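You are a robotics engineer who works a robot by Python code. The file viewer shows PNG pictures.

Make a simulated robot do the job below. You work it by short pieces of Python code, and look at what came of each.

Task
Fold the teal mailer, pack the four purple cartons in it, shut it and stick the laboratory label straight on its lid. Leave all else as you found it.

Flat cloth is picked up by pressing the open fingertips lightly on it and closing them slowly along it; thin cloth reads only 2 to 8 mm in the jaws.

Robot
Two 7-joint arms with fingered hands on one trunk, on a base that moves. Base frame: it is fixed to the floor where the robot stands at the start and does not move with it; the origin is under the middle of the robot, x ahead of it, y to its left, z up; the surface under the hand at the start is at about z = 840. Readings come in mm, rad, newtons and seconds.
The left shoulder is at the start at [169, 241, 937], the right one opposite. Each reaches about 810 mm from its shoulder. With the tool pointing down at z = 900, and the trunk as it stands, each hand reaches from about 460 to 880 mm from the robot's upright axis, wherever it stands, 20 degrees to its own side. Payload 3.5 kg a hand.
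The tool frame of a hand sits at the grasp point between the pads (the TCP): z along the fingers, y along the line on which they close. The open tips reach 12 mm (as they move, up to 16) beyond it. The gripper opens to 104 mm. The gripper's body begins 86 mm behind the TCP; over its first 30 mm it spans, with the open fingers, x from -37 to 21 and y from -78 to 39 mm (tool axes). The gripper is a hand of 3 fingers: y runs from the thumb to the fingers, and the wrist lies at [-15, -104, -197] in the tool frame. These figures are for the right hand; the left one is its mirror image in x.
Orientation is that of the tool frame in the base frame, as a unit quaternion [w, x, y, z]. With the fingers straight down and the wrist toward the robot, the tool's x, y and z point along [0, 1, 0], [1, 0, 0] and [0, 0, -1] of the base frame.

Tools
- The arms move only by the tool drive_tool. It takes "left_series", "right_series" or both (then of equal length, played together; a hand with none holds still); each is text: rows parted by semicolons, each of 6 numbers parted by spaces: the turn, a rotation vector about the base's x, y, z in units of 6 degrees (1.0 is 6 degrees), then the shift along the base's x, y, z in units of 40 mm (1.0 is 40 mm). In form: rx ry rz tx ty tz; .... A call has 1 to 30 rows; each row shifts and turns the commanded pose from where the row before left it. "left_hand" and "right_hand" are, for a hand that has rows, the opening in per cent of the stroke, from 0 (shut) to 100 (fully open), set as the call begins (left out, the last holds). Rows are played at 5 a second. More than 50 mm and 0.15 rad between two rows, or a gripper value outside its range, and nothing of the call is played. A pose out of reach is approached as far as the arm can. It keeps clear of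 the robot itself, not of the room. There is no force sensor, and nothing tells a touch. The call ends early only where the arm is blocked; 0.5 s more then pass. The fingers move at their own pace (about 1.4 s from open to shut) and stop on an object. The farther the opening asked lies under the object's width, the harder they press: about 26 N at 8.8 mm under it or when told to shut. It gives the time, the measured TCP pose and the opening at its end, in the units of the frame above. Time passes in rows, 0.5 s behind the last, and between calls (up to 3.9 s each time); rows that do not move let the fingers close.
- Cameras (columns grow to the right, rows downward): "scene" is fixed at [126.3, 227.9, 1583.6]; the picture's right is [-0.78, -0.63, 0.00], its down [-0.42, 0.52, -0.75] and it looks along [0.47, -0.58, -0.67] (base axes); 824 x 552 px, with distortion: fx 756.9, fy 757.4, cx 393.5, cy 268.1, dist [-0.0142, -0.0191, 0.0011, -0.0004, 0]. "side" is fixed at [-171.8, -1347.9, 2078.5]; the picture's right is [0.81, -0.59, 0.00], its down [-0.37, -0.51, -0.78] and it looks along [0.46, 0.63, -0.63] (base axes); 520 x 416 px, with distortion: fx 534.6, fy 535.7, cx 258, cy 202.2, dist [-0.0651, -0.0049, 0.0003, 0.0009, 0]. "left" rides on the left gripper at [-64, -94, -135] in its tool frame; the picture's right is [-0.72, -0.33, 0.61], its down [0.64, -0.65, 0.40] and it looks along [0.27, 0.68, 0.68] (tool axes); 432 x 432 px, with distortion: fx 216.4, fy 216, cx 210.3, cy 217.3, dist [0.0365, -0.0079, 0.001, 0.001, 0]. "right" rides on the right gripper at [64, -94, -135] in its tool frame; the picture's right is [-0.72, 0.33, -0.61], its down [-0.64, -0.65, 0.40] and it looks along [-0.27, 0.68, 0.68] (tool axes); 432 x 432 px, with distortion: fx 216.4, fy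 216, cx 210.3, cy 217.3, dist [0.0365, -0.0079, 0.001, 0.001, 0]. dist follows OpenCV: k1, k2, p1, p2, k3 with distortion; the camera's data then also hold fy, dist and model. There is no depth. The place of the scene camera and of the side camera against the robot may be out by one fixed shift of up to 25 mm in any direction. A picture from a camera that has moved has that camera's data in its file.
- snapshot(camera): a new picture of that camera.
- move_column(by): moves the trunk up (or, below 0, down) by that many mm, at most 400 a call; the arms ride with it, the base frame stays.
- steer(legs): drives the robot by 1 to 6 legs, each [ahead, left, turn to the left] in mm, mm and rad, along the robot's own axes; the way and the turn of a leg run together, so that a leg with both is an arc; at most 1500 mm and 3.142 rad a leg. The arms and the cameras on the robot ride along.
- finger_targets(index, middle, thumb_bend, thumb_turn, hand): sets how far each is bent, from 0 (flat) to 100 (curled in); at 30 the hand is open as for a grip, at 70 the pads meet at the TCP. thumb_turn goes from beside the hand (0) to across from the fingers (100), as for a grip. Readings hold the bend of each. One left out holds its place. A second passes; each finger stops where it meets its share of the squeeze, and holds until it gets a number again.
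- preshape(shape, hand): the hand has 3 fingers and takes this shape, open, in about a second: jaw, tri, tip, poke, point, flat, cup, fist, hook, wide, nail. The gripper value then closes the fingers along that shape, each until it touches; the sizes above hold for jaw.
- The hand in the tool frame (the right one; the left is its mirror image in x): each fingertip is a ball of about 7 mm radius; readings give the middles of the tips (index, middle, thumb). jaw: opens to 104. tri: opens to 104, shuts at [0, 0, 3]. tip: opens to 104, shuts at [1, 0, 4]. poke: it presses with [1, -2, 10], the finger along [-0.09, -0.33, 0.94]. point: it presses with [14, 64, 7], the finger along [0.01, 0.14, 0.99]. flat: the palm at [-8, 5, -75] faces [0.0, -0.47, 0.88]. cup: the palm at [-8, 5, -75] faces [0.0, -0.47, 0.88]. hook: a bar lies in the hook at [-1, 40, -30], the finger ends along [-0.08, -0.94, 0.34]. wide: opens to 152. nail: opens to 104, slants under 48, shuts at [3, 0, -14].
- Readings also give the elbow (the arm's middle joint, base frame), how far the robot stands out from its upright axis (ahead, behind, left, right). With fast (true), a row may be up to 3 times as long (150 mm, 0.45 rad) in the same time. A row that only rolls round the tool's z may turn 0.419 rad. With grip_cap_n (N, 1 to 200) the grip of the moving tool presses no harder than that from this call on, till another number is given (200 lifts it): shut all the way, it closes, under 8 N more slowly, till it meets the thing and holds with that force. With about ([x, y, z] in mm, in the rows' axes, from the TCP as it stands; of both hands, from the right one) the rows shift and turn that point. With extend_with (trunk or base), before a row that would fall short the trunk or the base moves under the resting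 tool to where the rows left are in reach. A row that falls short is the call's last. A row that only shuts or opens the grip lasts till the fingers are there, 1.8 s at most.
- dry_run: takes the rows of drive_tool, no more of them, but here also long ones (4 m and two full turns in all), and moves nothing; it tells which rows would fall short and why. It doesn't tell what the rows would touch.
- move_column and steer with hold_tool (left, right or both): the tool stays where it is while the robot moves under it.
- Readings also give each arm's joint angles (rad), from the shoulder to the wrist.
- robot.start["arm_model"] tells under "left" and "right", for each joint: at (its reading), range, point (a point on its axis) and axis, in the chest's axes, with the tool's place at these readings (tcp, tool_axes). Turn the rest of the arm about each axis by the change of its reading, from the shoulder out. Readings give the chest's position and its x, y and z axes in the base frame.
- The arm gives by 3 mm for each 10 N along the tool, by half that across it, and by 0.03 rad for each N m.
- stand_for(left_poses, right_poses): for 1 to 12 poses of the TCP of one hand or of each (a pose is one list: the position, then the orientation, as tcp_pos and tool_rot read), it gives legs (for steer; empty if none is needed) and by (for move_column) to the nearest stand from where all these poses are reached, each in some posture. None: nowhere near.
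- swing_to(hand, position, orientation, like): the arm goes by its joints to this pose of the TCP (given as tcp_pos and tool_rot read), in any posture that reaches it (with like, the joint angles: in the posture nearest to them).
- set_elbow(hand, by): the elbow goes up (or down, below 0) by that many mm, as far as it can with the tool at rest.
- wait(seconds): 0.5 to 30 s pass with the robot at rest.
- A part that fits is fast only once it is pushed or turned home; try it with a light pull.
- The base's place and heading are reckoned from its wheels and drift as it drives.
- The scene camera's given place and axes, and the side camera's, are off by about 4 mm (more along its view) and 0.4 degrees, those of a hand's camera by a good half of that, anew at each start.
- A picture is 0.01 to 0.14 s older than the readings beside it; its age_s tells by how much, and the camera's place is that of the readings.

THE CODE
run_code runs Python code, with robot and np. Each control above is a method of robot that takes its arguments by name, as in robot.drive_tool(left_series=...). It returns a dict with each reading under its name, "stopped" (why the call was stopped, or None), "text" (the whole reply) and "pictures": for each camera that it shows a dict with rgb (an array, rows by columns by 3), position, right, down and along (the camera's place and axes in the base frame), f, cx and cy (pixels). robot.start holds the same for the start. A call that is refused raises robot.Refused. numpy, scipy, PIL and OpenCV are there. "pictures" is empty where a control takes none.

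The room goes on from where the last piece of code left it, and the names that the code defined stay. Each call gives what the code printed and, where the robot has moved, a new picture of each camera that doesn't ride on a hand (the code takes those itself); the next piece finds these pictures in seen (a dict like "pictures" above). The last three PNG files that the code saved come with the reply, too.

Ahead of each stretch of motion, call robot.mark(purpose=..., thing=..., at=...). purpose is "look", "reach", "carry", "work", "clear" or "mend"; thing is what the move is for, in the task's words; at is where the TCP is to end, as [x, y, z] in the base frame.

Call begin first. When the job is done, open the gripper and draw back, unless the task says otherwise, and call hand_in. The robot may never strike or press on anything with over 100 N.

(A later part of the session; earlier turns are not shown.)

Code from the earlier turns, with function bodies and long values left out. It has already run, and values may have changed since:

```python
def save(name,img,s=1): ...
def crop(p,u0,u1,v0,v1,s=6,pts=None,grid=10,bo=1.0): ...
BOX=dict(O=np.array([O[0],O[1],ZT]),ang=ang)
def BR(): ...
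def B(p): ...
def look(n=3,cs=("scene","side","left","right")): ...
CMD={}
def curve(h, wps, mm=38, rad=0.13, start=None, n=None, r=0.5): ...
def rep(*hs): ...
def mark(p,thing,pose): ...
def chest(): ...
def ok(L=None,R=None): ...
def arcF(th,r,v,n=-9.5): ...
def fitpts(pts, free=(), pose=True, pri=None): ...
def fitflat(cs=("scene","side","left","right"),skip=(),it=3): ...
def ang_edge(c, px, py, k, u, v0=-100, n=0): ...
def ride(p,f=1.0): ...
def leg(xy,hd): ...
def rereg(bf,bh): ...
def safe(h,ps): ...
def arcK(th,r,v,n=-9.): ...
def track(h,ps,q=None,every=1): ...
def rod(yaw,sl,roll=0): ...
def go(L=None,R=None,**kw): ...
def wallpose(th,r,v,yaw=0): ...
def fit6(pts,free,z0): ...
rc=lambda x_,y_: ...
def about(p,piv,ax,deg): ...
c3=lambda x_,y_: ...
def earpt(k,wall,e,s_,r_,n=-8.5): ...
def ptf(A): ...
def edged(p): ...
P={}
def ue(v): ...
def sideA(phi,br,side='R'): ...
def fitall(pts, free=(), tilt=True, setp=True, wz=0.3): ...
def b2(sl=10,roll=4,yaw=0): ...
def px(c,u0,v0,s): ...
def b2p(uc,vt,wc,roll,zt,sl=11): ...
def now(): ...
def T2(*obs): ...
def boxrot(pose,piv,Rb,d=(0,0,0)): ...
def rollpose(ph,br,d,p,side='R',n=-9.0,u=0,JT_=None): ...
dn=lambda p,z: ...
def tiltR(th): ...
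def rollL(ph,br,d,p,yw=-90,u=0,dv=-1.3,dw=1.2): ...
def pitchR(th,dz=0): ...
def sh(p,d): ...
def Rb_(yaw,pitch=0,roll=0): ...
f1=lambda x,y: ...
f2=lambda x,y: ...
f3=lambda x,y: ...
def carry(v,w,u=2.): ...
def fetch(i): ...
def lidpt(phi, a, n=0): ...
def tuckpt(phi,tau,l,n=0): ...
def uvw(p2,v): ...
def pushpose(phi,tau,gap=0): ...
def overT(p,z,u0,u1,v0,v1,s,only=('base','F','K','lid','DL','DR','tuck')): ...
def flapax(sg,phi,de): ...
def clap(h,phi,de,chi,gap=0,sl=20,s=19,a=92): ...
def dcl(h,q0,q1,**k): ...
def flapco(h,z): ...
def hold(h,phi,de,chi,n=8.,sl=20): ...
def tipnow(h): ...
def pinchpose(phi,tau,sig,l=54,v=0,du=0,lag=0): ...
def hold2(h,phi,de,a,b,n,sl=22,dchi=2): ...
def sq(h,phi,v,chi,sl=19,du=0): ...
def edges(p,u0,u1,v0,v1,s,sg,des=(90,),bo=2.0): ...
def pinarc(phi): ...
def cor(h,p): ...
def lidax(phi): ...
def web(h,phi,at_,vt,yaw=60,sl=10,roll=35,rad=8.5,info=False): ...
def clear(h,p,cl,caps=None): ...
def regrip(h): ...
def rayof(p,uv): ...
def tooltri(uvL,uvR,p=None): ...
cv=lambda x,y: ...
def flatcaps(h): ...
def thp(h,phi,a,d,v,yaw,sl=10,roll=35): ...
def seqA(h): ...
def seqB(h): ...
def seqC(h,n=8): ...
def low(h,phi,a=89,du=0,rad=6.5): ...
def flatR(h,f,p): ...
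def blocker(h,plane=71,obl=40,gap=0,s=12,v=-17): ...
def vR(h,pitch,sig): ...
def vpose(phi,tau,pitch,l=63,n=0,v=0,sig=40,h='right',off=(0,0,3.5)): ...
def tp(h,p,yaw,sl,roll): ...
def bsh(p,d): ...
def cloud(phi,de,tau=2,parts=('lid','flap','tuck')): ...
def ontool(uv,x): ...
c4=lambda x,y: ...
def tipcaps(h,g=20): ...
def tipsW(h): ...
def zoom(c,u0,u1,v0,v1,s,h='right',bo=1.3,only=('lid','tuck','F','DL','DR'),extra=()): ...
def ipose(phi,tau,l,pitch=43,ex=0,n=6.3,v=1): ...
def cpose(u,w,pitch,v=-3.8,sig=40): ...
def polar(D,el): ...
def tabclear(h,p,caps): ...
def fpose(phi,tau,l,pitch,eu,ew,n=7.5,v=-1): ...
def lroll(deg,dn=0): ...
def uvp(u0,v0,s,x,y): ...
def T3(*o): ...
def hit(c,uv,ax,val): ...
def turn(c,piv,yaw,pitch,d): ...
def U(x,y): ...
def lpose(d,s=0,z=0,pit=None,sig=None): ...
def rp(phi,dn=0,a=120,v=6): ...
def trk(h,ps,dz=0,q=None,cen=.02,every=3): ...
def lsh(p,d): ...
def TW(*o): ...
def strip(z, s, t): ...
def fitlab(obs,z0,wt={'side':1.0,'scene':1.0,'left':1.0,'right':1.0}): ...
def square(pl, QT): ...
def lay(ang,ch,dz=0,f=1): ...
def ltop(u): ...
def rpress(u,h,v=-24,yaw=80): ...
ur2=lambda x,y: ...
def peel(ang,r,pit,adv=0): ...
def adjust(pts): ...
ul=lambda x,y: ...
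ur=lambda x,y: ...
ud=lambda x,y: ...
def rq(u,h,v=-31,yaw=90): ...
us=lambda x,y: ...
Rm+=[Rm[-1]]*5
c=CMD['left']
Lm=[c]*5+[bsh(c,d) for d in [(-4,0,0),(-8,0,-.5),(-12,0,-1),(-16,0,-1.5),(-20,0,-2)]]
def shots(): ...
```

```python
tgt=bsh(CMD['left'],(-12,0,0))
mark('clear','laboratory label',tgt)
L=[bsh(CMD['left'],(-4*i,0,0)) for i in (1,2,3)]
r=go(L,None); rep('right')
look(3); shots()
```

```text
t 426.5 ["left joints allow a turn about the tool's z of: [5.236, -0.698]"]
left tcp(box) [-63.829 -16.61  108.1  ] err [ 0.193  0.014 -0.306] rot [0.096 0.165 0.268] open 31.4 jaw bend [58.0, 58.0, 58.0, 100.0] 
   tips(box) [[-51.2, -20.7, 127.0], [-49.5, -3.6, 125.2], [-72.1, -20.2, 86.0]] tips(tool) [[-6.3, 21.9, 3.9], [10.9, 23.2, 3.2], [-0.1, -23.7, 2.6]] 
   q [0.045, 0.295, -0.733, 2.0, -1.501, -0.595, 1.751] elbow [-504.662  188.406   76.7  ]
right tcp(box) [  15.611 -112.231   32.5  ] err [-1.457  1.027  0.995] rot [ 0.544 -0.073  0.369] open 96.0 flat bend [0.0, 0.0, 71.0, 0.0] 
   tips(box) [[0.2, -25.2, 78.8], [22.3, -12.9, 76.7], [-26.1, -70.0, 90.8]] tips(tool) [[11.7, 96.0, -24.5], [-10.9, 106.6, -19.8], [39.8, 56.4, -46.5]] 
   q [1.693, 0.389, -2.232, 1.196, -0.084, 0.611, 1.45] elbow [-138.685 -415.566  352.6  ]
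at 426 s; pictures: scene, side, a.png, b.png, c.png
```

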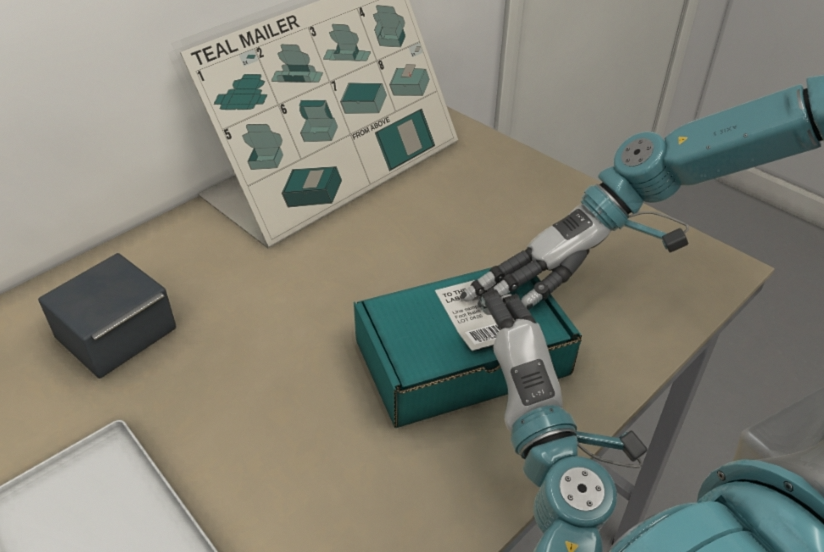

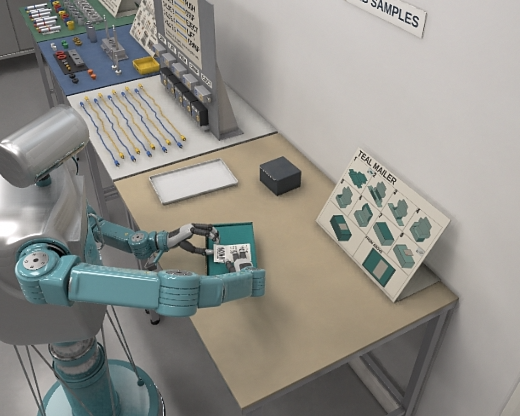

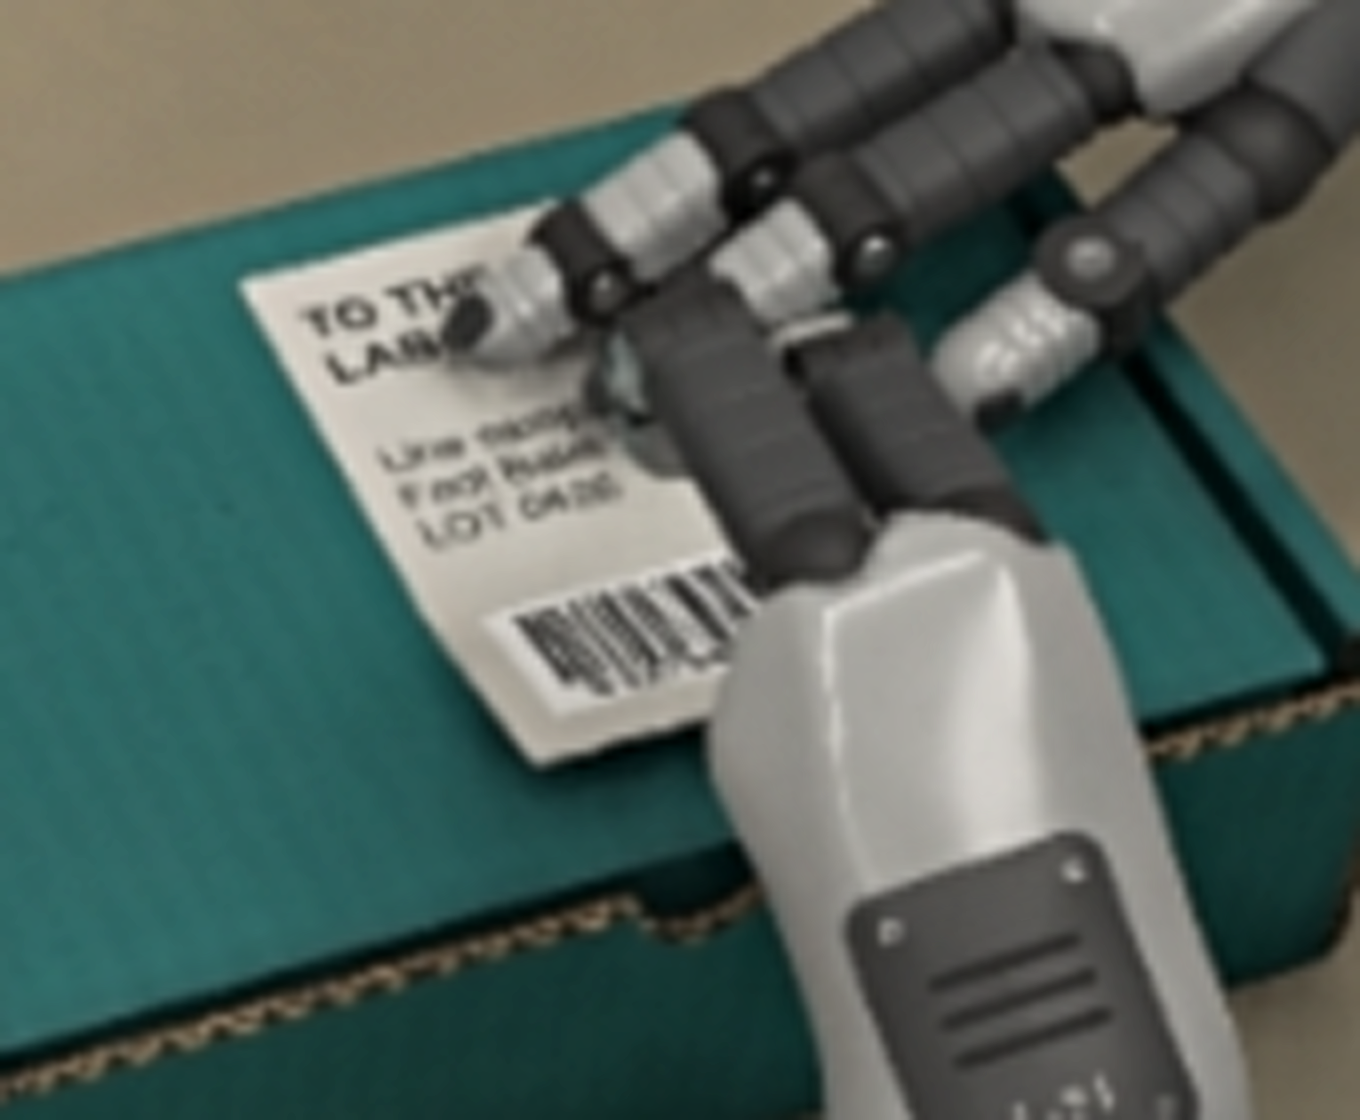

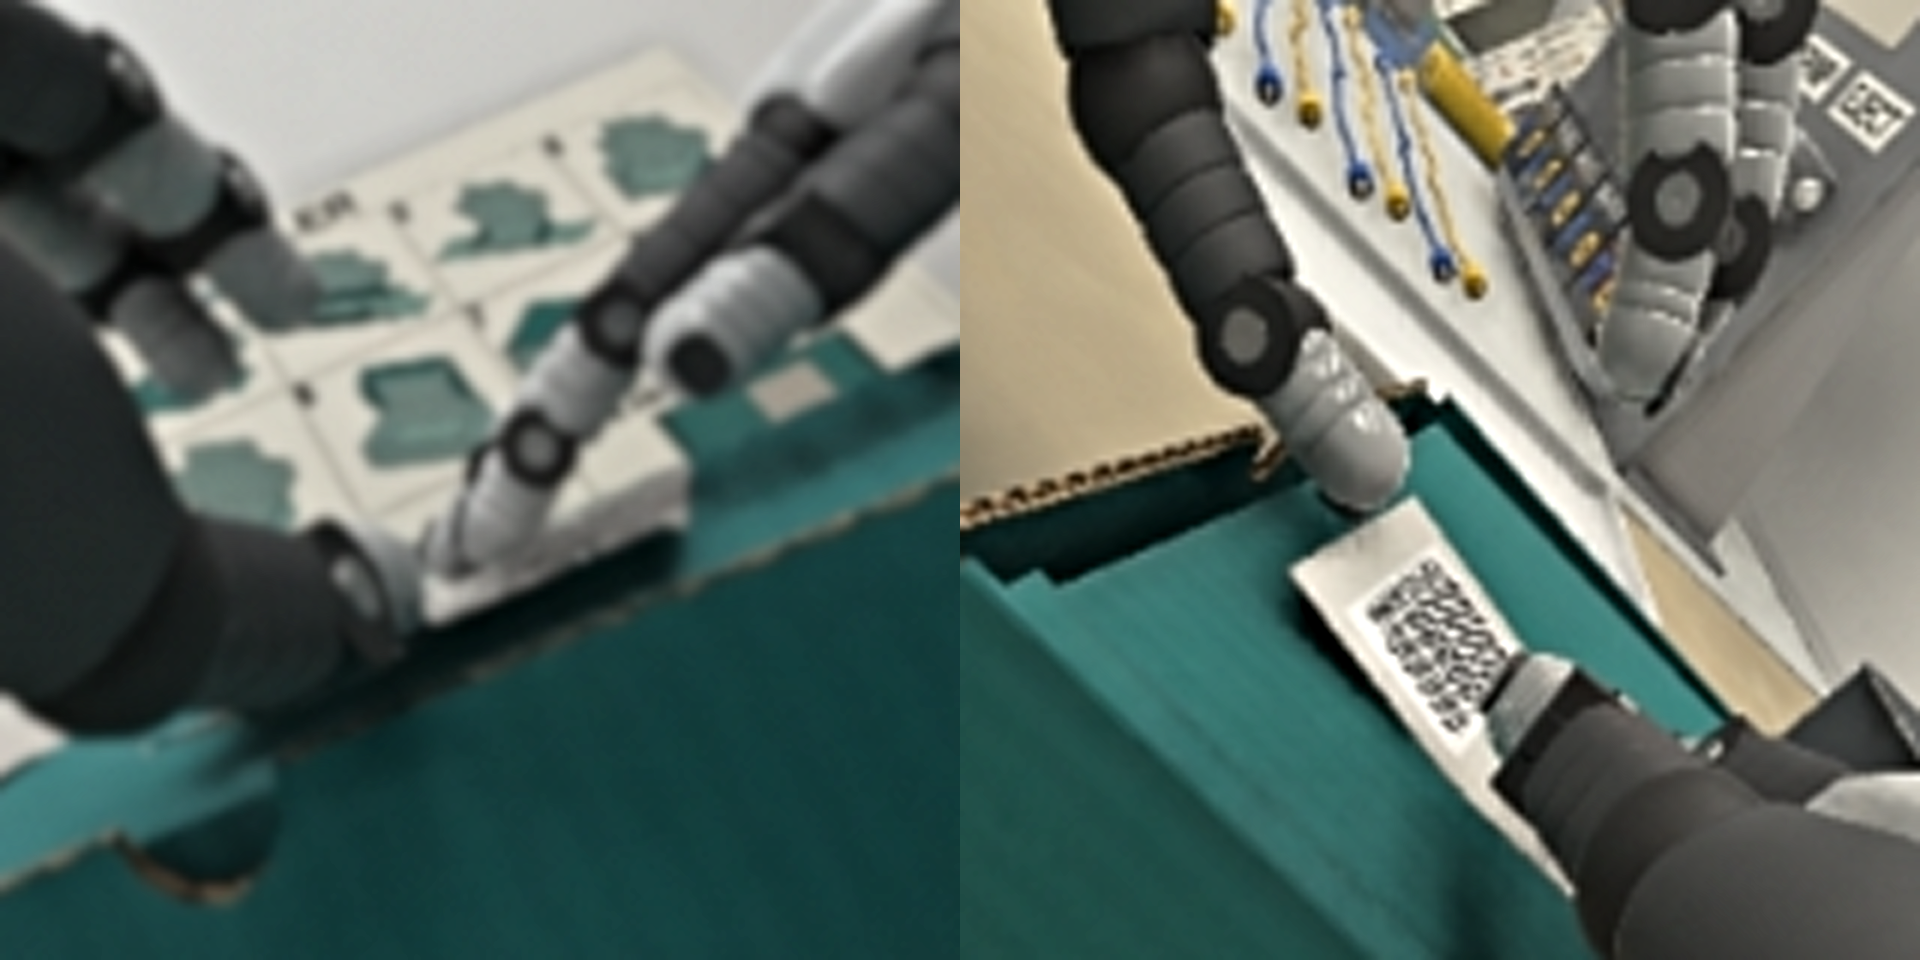

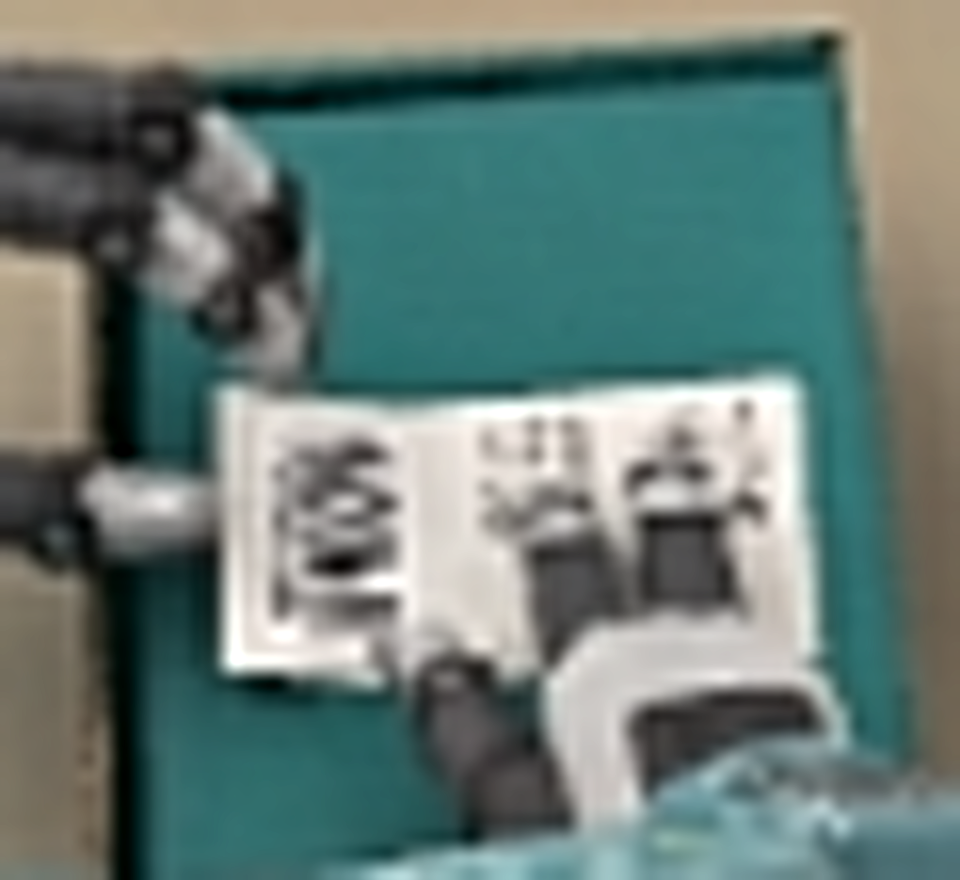

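```python
a=lambda x,y: uvp(405,255,8,x,y)
c=lambda x,y: uvp(200,220,16,x,y)
print('far left',T3(('scene',a(238,283)),('side',c(797,377))))
print('near left',T3(('scene',a(535,770)),('side',c(217,383))))
print('kink',hit('scene',a(420,605),2,71.0))
print('near right',T3(('right',uvp(130,40,6,1290-960,572)),('side',c(224,672))))
print('near left',T3(('right',uvp(130,40,6,1412-960,494)),('side',c(217,383))))
Lr=curve('left',[bsh(CMD['left'],(-35,10,6)),bsh(CMD['left'],(-75,110,60))],mm=35)
print(len(Lr),ok(Lr,None)); trk('left',Lr)
Rr=[rq(4,12,-27,92),rq(-22,13,-27,92),rq(-22,5,-27,92),rq(-44,13,-27,92),rq(-44,5,-27,92),rq(-50,5,-27,92)]
print(ok(None,Rr)); trk('right',Rr,every=1)
```

```text
far left (array([48.8, 17.4, 73. ]), array([0.1, 0.1]))
near left (array([-64.5,  19.3,  78.5]), array([0.8, 0.8]))
kink [-23.441  18.016  71.   ]
near right (array([-64.8, -53.2,  73. ]), array([0.2, 0.2]))
near left (array([-64.6,  26.4,  72.4]), array([0.4, 0.4]))
5 True
  0 0 0.00 mg0.40 [-0.02  0.37 -0.74  2.11 -1.49 -0.62  1.74] el [117. 112. 922.] wr [ 211. -151.  943.] table 120
  3 0 0.00 mg0.14 [-0.16  0.65 -0.58  2.37 -1.34 -0.64  1.76] el [123. 195. 963.] wr [216. -68. 982.] table 157
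  4 0 0.00 mg0.07 [-0.23  0.75 -0.49  2.44 -1.31 -0.65  1.81] el [125. 222. 985.] wr [221. -41. 996.] table 169
True
  0 0 0.00 mg0.46 [ 1.65  0.43 -2.1   1.2  -0.31  0.63  1.61] el [ 119. -628. 1183.] wr [ 359. -579. 1047.] table 207
  1 0 0.00 mg0.52 [ 1.63  0.5  -2.04  1.36 -0.48  0.55  1.74] el [ 103. -643. 1180.] wr [ 337. -566. 1047.] table 207
  2 0 0.00 mg0.61 [ 1.56  0.52 -1.96  1.34 -0.59  0.57  1.8 ] el [  99. -644. 1164.] wr [ 337. -566. 1039.] table 199
  3 0 0.00 mg0.62 [ 1.58  0.57 -1.95  1.48 -0.71  0.51  1.91] el [  87. -655. 1168.] wr [ 318. -555. 1046.] table 206
  4 0 0.00 mg0.67 [ 1.52  0.57 -1.89  1.46 -0.78  0.53  1.94] el [  85. -654. 1156.] wr [ 318. -555. 1038.] table 198
  5 0 0.00 mg0.70 [ 1.5   0.59 -1.86  1.49 -0.85  0.53  1.99] el [  80. -657. 1151.] wr [ 313. -552. 1038.] table 198
at 426 s; pictures: scene, side
```

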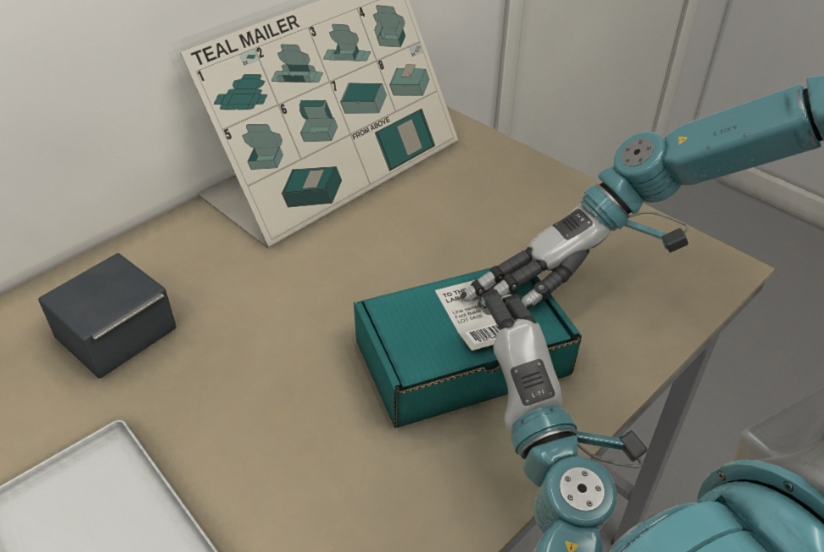

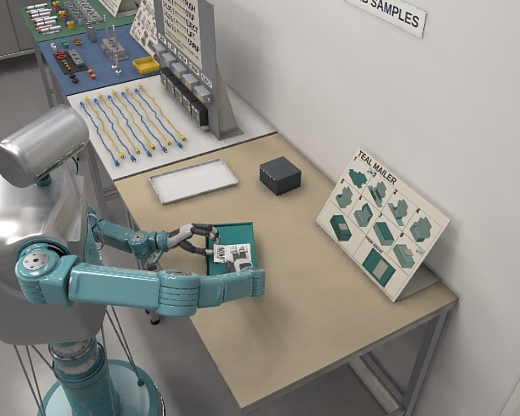

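```python
l0=CMD['left']
Rr=[rq(2,13,-27,92),rq(-12,15,-26,92),rq(-27,14,-24,92),rq(-29,8,-24,92),rq(-29,5,-24,92),rq(-29,5,-24,92)]
Lr=curve('left',[bsh(l0,(-30,8,10)),bsh(l0,(-42,90,62))],n=len(Rr))
trk('left',Lr)
mark('work','laboratory label',Rr[-1])
r=go(Lr,Rr)
look(3); shots()
```

```text
0 0 0.00 mg0.43 [ 0.01  0.35 -0.74  2.08 -1.47 -0.62  1.72] el [120. 103. 919.] wr [ 215. -159.  943.] table 117
  3 0 0.00 mg0.24 [-0.05  0.51 -0.65  2.28 -1.3  -0.62  1.65] el [129. 152. 939.] wr [ 225. -108.  976.] table 146
  5 0 0.00 mg0.14 [-0.09  0.62 -0.54  2.37 -1.17 -0.61  1.63] el [137. 182. 957.] wr [238. -76. 998.] table 164
t 428.2 ["left joints allow a turn about the tool's z of: [1.396, -1.047]", "right joints allow a turn about the tool's z of: [3.665, -1.396]"]
left tcp(box) [-106.04    71.087  168.5  ] err [-0.018 -2.289 -1.906] rot [0.181 0.243 0.429] open 31.4 jaw bend [58.0, 58.0, 58.0, 100.0] 
   tips(box) [[-93.4, 67.0, 187.4], [-91.7, 84.1, 185.6], [-114.4, 67.5, 146.4]] tips(tool) [[-6.3, 21.9, 3.9], [10.9, 23.2, 3.2], [-0.1, -23.7, 2.6]] 
   q [-0.098, 0.606, -0.539, 2.363, -1.176, -0.606, 1.62] elbow [-548.292  273.613  114.2  ]
right tcp(box) [ -17.264 -112.891   32.1  ] err [-1.332 -2.633  1.915] rot [ 0.466 -0.12  -0.476] open 96.0 flat bend [0.0, 0.0, 71.0, 0.0] 
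   tips(box) [[-31.4, -25.6, 78.2], [-9.7, -12.4, 77.6], [-58.4, -69.9, 90.4]] tips(tool) [[11.7, 96.0, -24.5], [-10.3, 108.1, -20.9], [39.8, 56.4, -46.5]] 
   q [1.728, 0.447, -2.255, 1.391, -0.098, 0.469, 1.466] elbow [-143.235 -431.267  363.6  ]
at 428 s; pictures: scene, side, a.png, b.png, c.png
```

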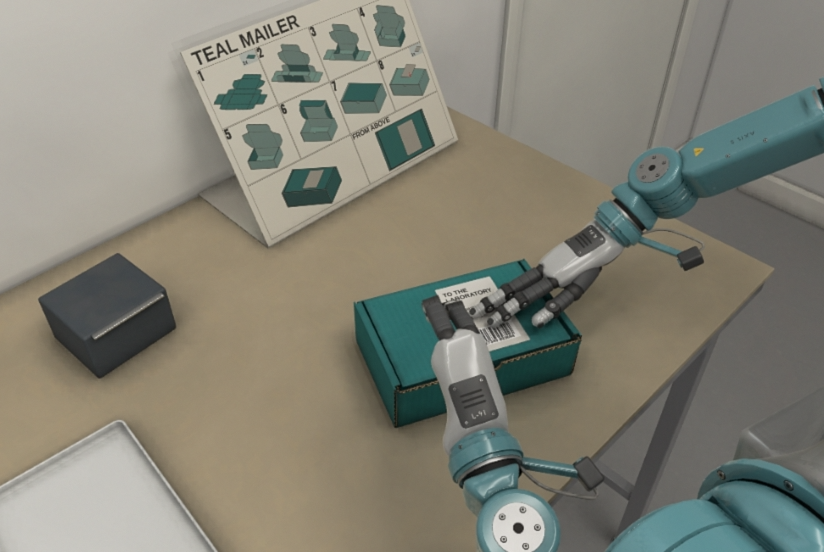

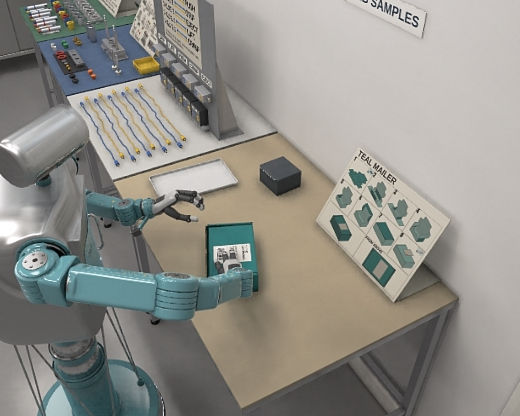

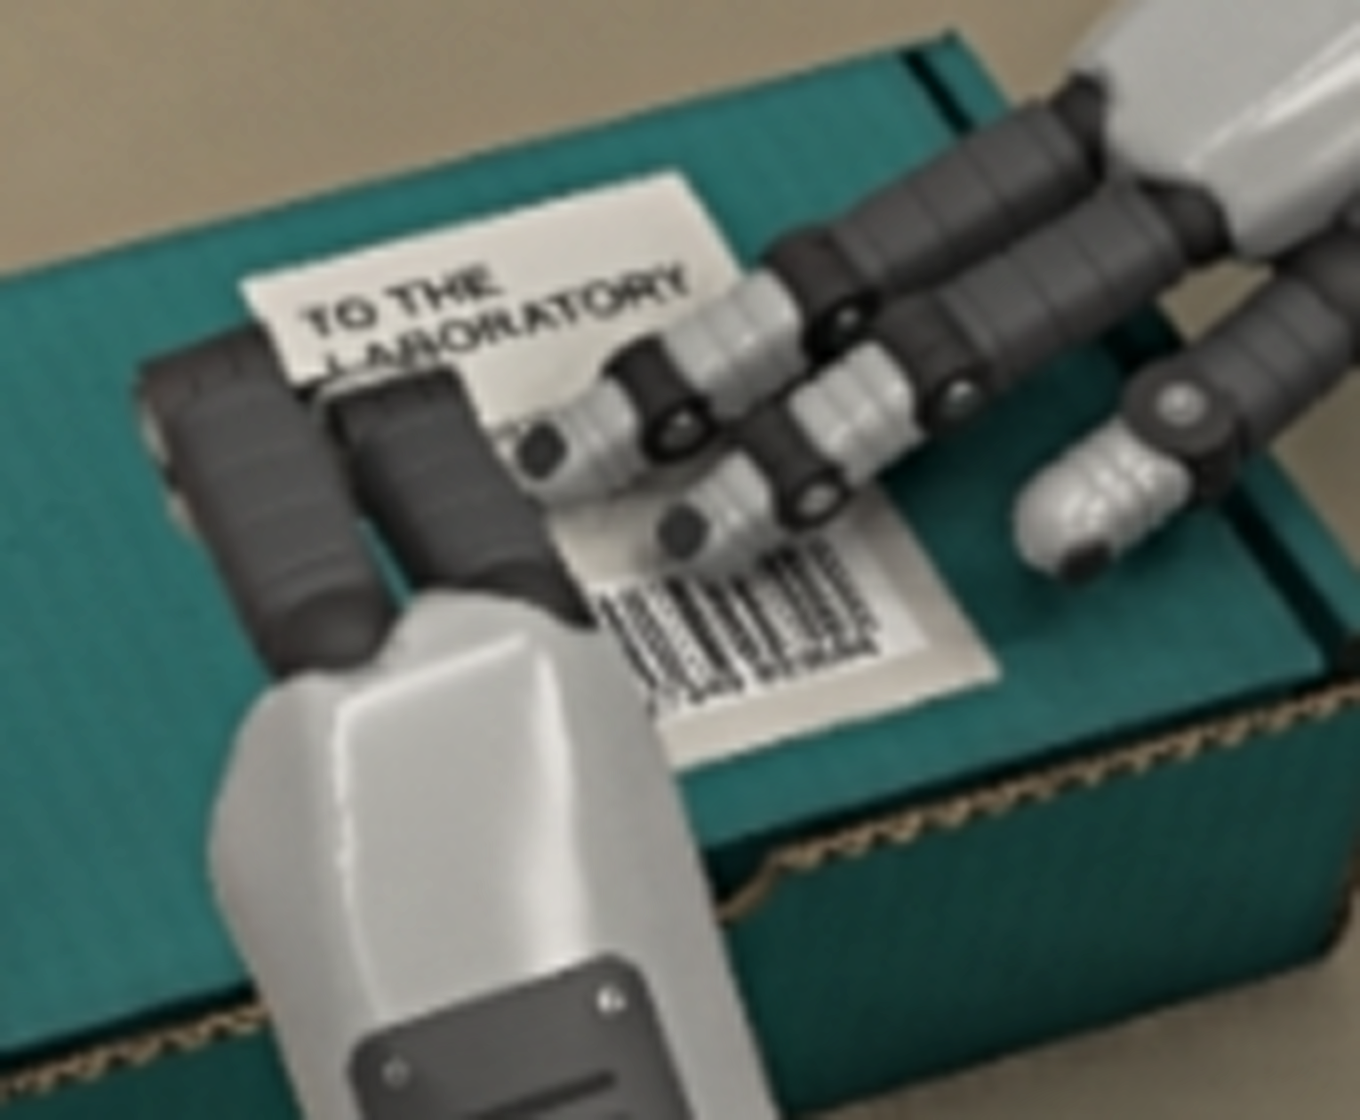

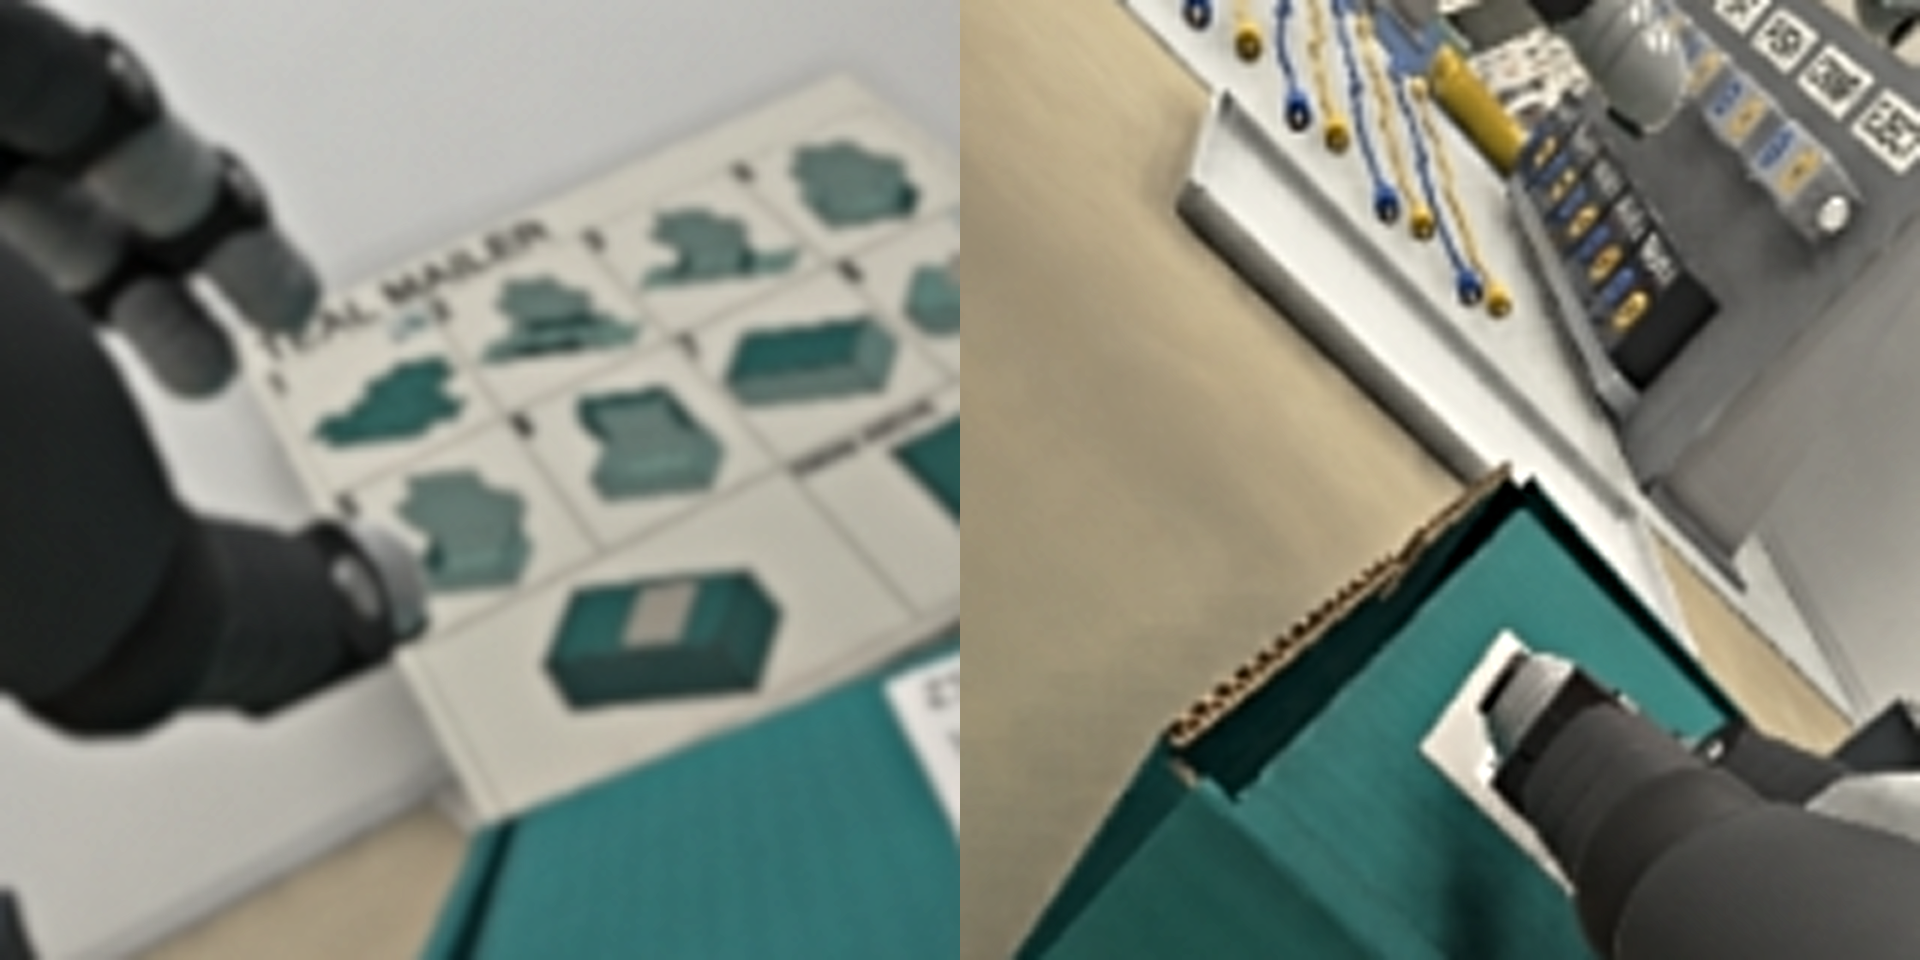

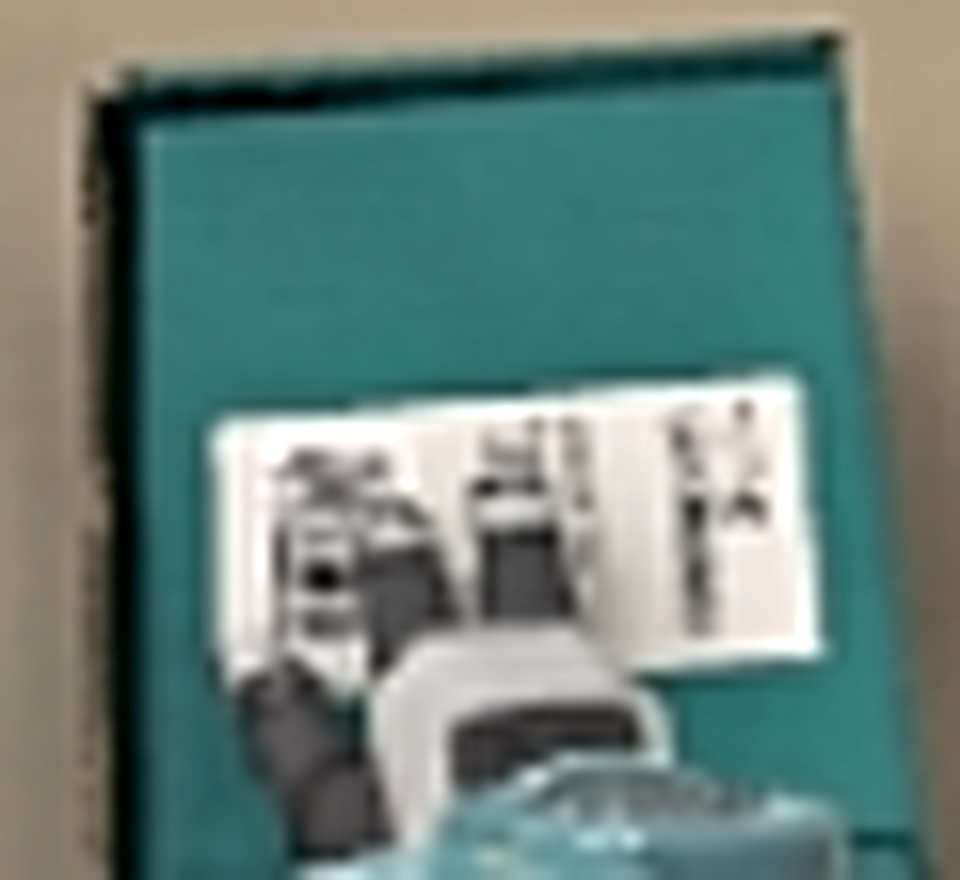

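```python
l0=CMD['left']
Rr=[rq(-31,12,-23,92),rq(-43,14,-22,92),rq(-53,12,-21,92),rq(-54,7.5,-21,92),rq(-54,5,-21,92),rq(-54,5,-21,92)]
Lr=curve('left',[bsh(l0,(5,70,30)),bsh(l0,(15,165,55))],n=len(Rr))
trk('left',Lr); trk('right',Rr)
print(ok(Lr,Rr))
```

```text
0 0 0.00 mg0.12 [-0.12  0.69 -0.44  2.4  -1.09 -0.58  1.65] el [142. 200. 971.] wr [ 254.  -54. 1009.] table 171
  3 0 0.00 mg0.13 [-0.25  0.83 -0.07  2.39 -0.91 -0.41  1.76] el [ 143.  241. 1008.] wr [ 303.   13. 1038.] table 194
  5 0 0.00 mg0.21 [-0.31  0.83  0.18  2.3  -0.76 -0.23  1.75] el [ 136.  250. 1017.] wr [ 337.   58. 1053.] table 204
  0 0 0.00 mg0.40 [ 1.7   0.47 -2.17  1.4  -0.29  0.48  1.62] el [ 110. -639. 1196.] wr [ 332. -558. 1046.] table 206
  3 0 0.00 mg0.56 [ 1.6   0.55 -2.01  1.51 -0.66  0.45  1.89] el [  91. -653. 1173.] wr [ 313. -544. 1040.] table 200
  5 0 0.00 mg0.65 [ 1.53  0.57 -1.91  1.51 -0.81  0.49  1.98] el [  85. -655. 1158.] wr [ 313. -544. 1038.] table 198
True
at 428 s; pictures: scene, side
```

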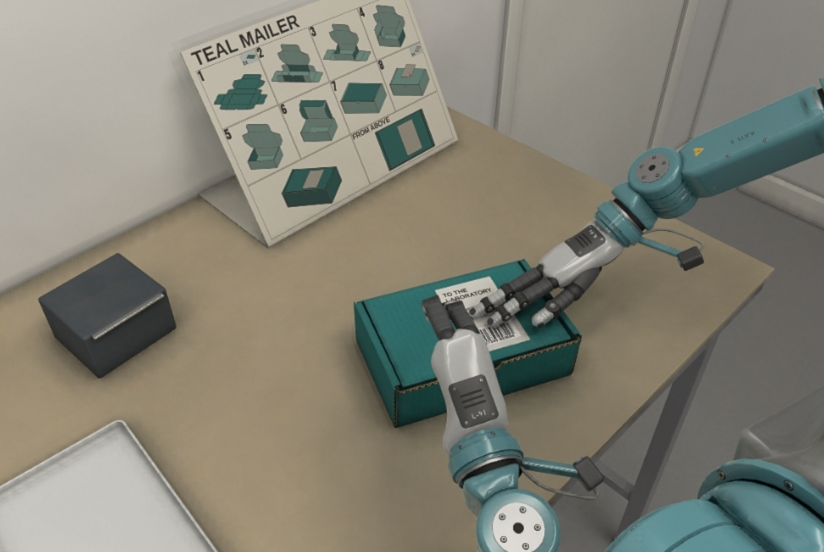

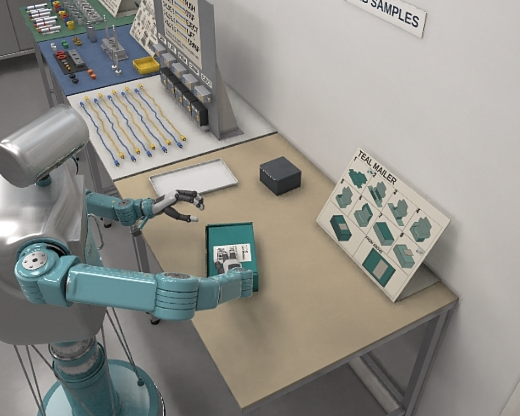

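```python
mark('work','laboratory label',Rr[-1])
r=go(Lr,Rr,lh=100)
look(3); shots()
```

```text
t 429.9 ["left joints allow a turn about the tool's z of: [4.363, -0.873]", "right joints allow a turn about the tool's z of: [3.316, -5.061]"]
left tcp(box) [-91.099 239.097 222.   ] err [-0.076  0.721 -3.406] rot [0.099 0.343 0.18 ] open 95.1 jaw bend [32.0, 30.0, 33.0, 97.0] 
   tips(box) [[-63.1, 240.0, 273.2], [-60.2, 256.6, 270.4], [-115.4, 231.4, 168.8]] tips(tool) [[-6.1, 58.0, 2.8], [11.0, 58.9, 3.7], [0.2, -59.0, 2.5]] 
   q [-0.346, 0.946, 0.138, 2.299, -1.016, -0.325, 2.068] elbow [-579.848  358.739  205.2  ]
right tcp(box) [ -40.922 -108.698   30.8  ] err [ 0.011 -1.439  1.615] rot [ 0.546  0.009 -0.35 ] open 96.0 flat bend [0.0, 0.0, 71.0, 0.0] 
   tips(box) [[-55.1, -21.5, 77.1], [-33.5, -8.2, 76.4], [-82.0, -65.9, 89.2]] tips(tool) [[11.7, 96.0, -24.5], [-10.3, 108.1, -20.9], [39.8, 56.4, -46.5]] 
   q [1.747, 0.478, -2.269, 1.517, -0.108, 0.38, 1.471] elbow [-145.734 -443.396  365.1  ]
at 432 s; pictures: scene, side, a.png, b.png, c.png
```

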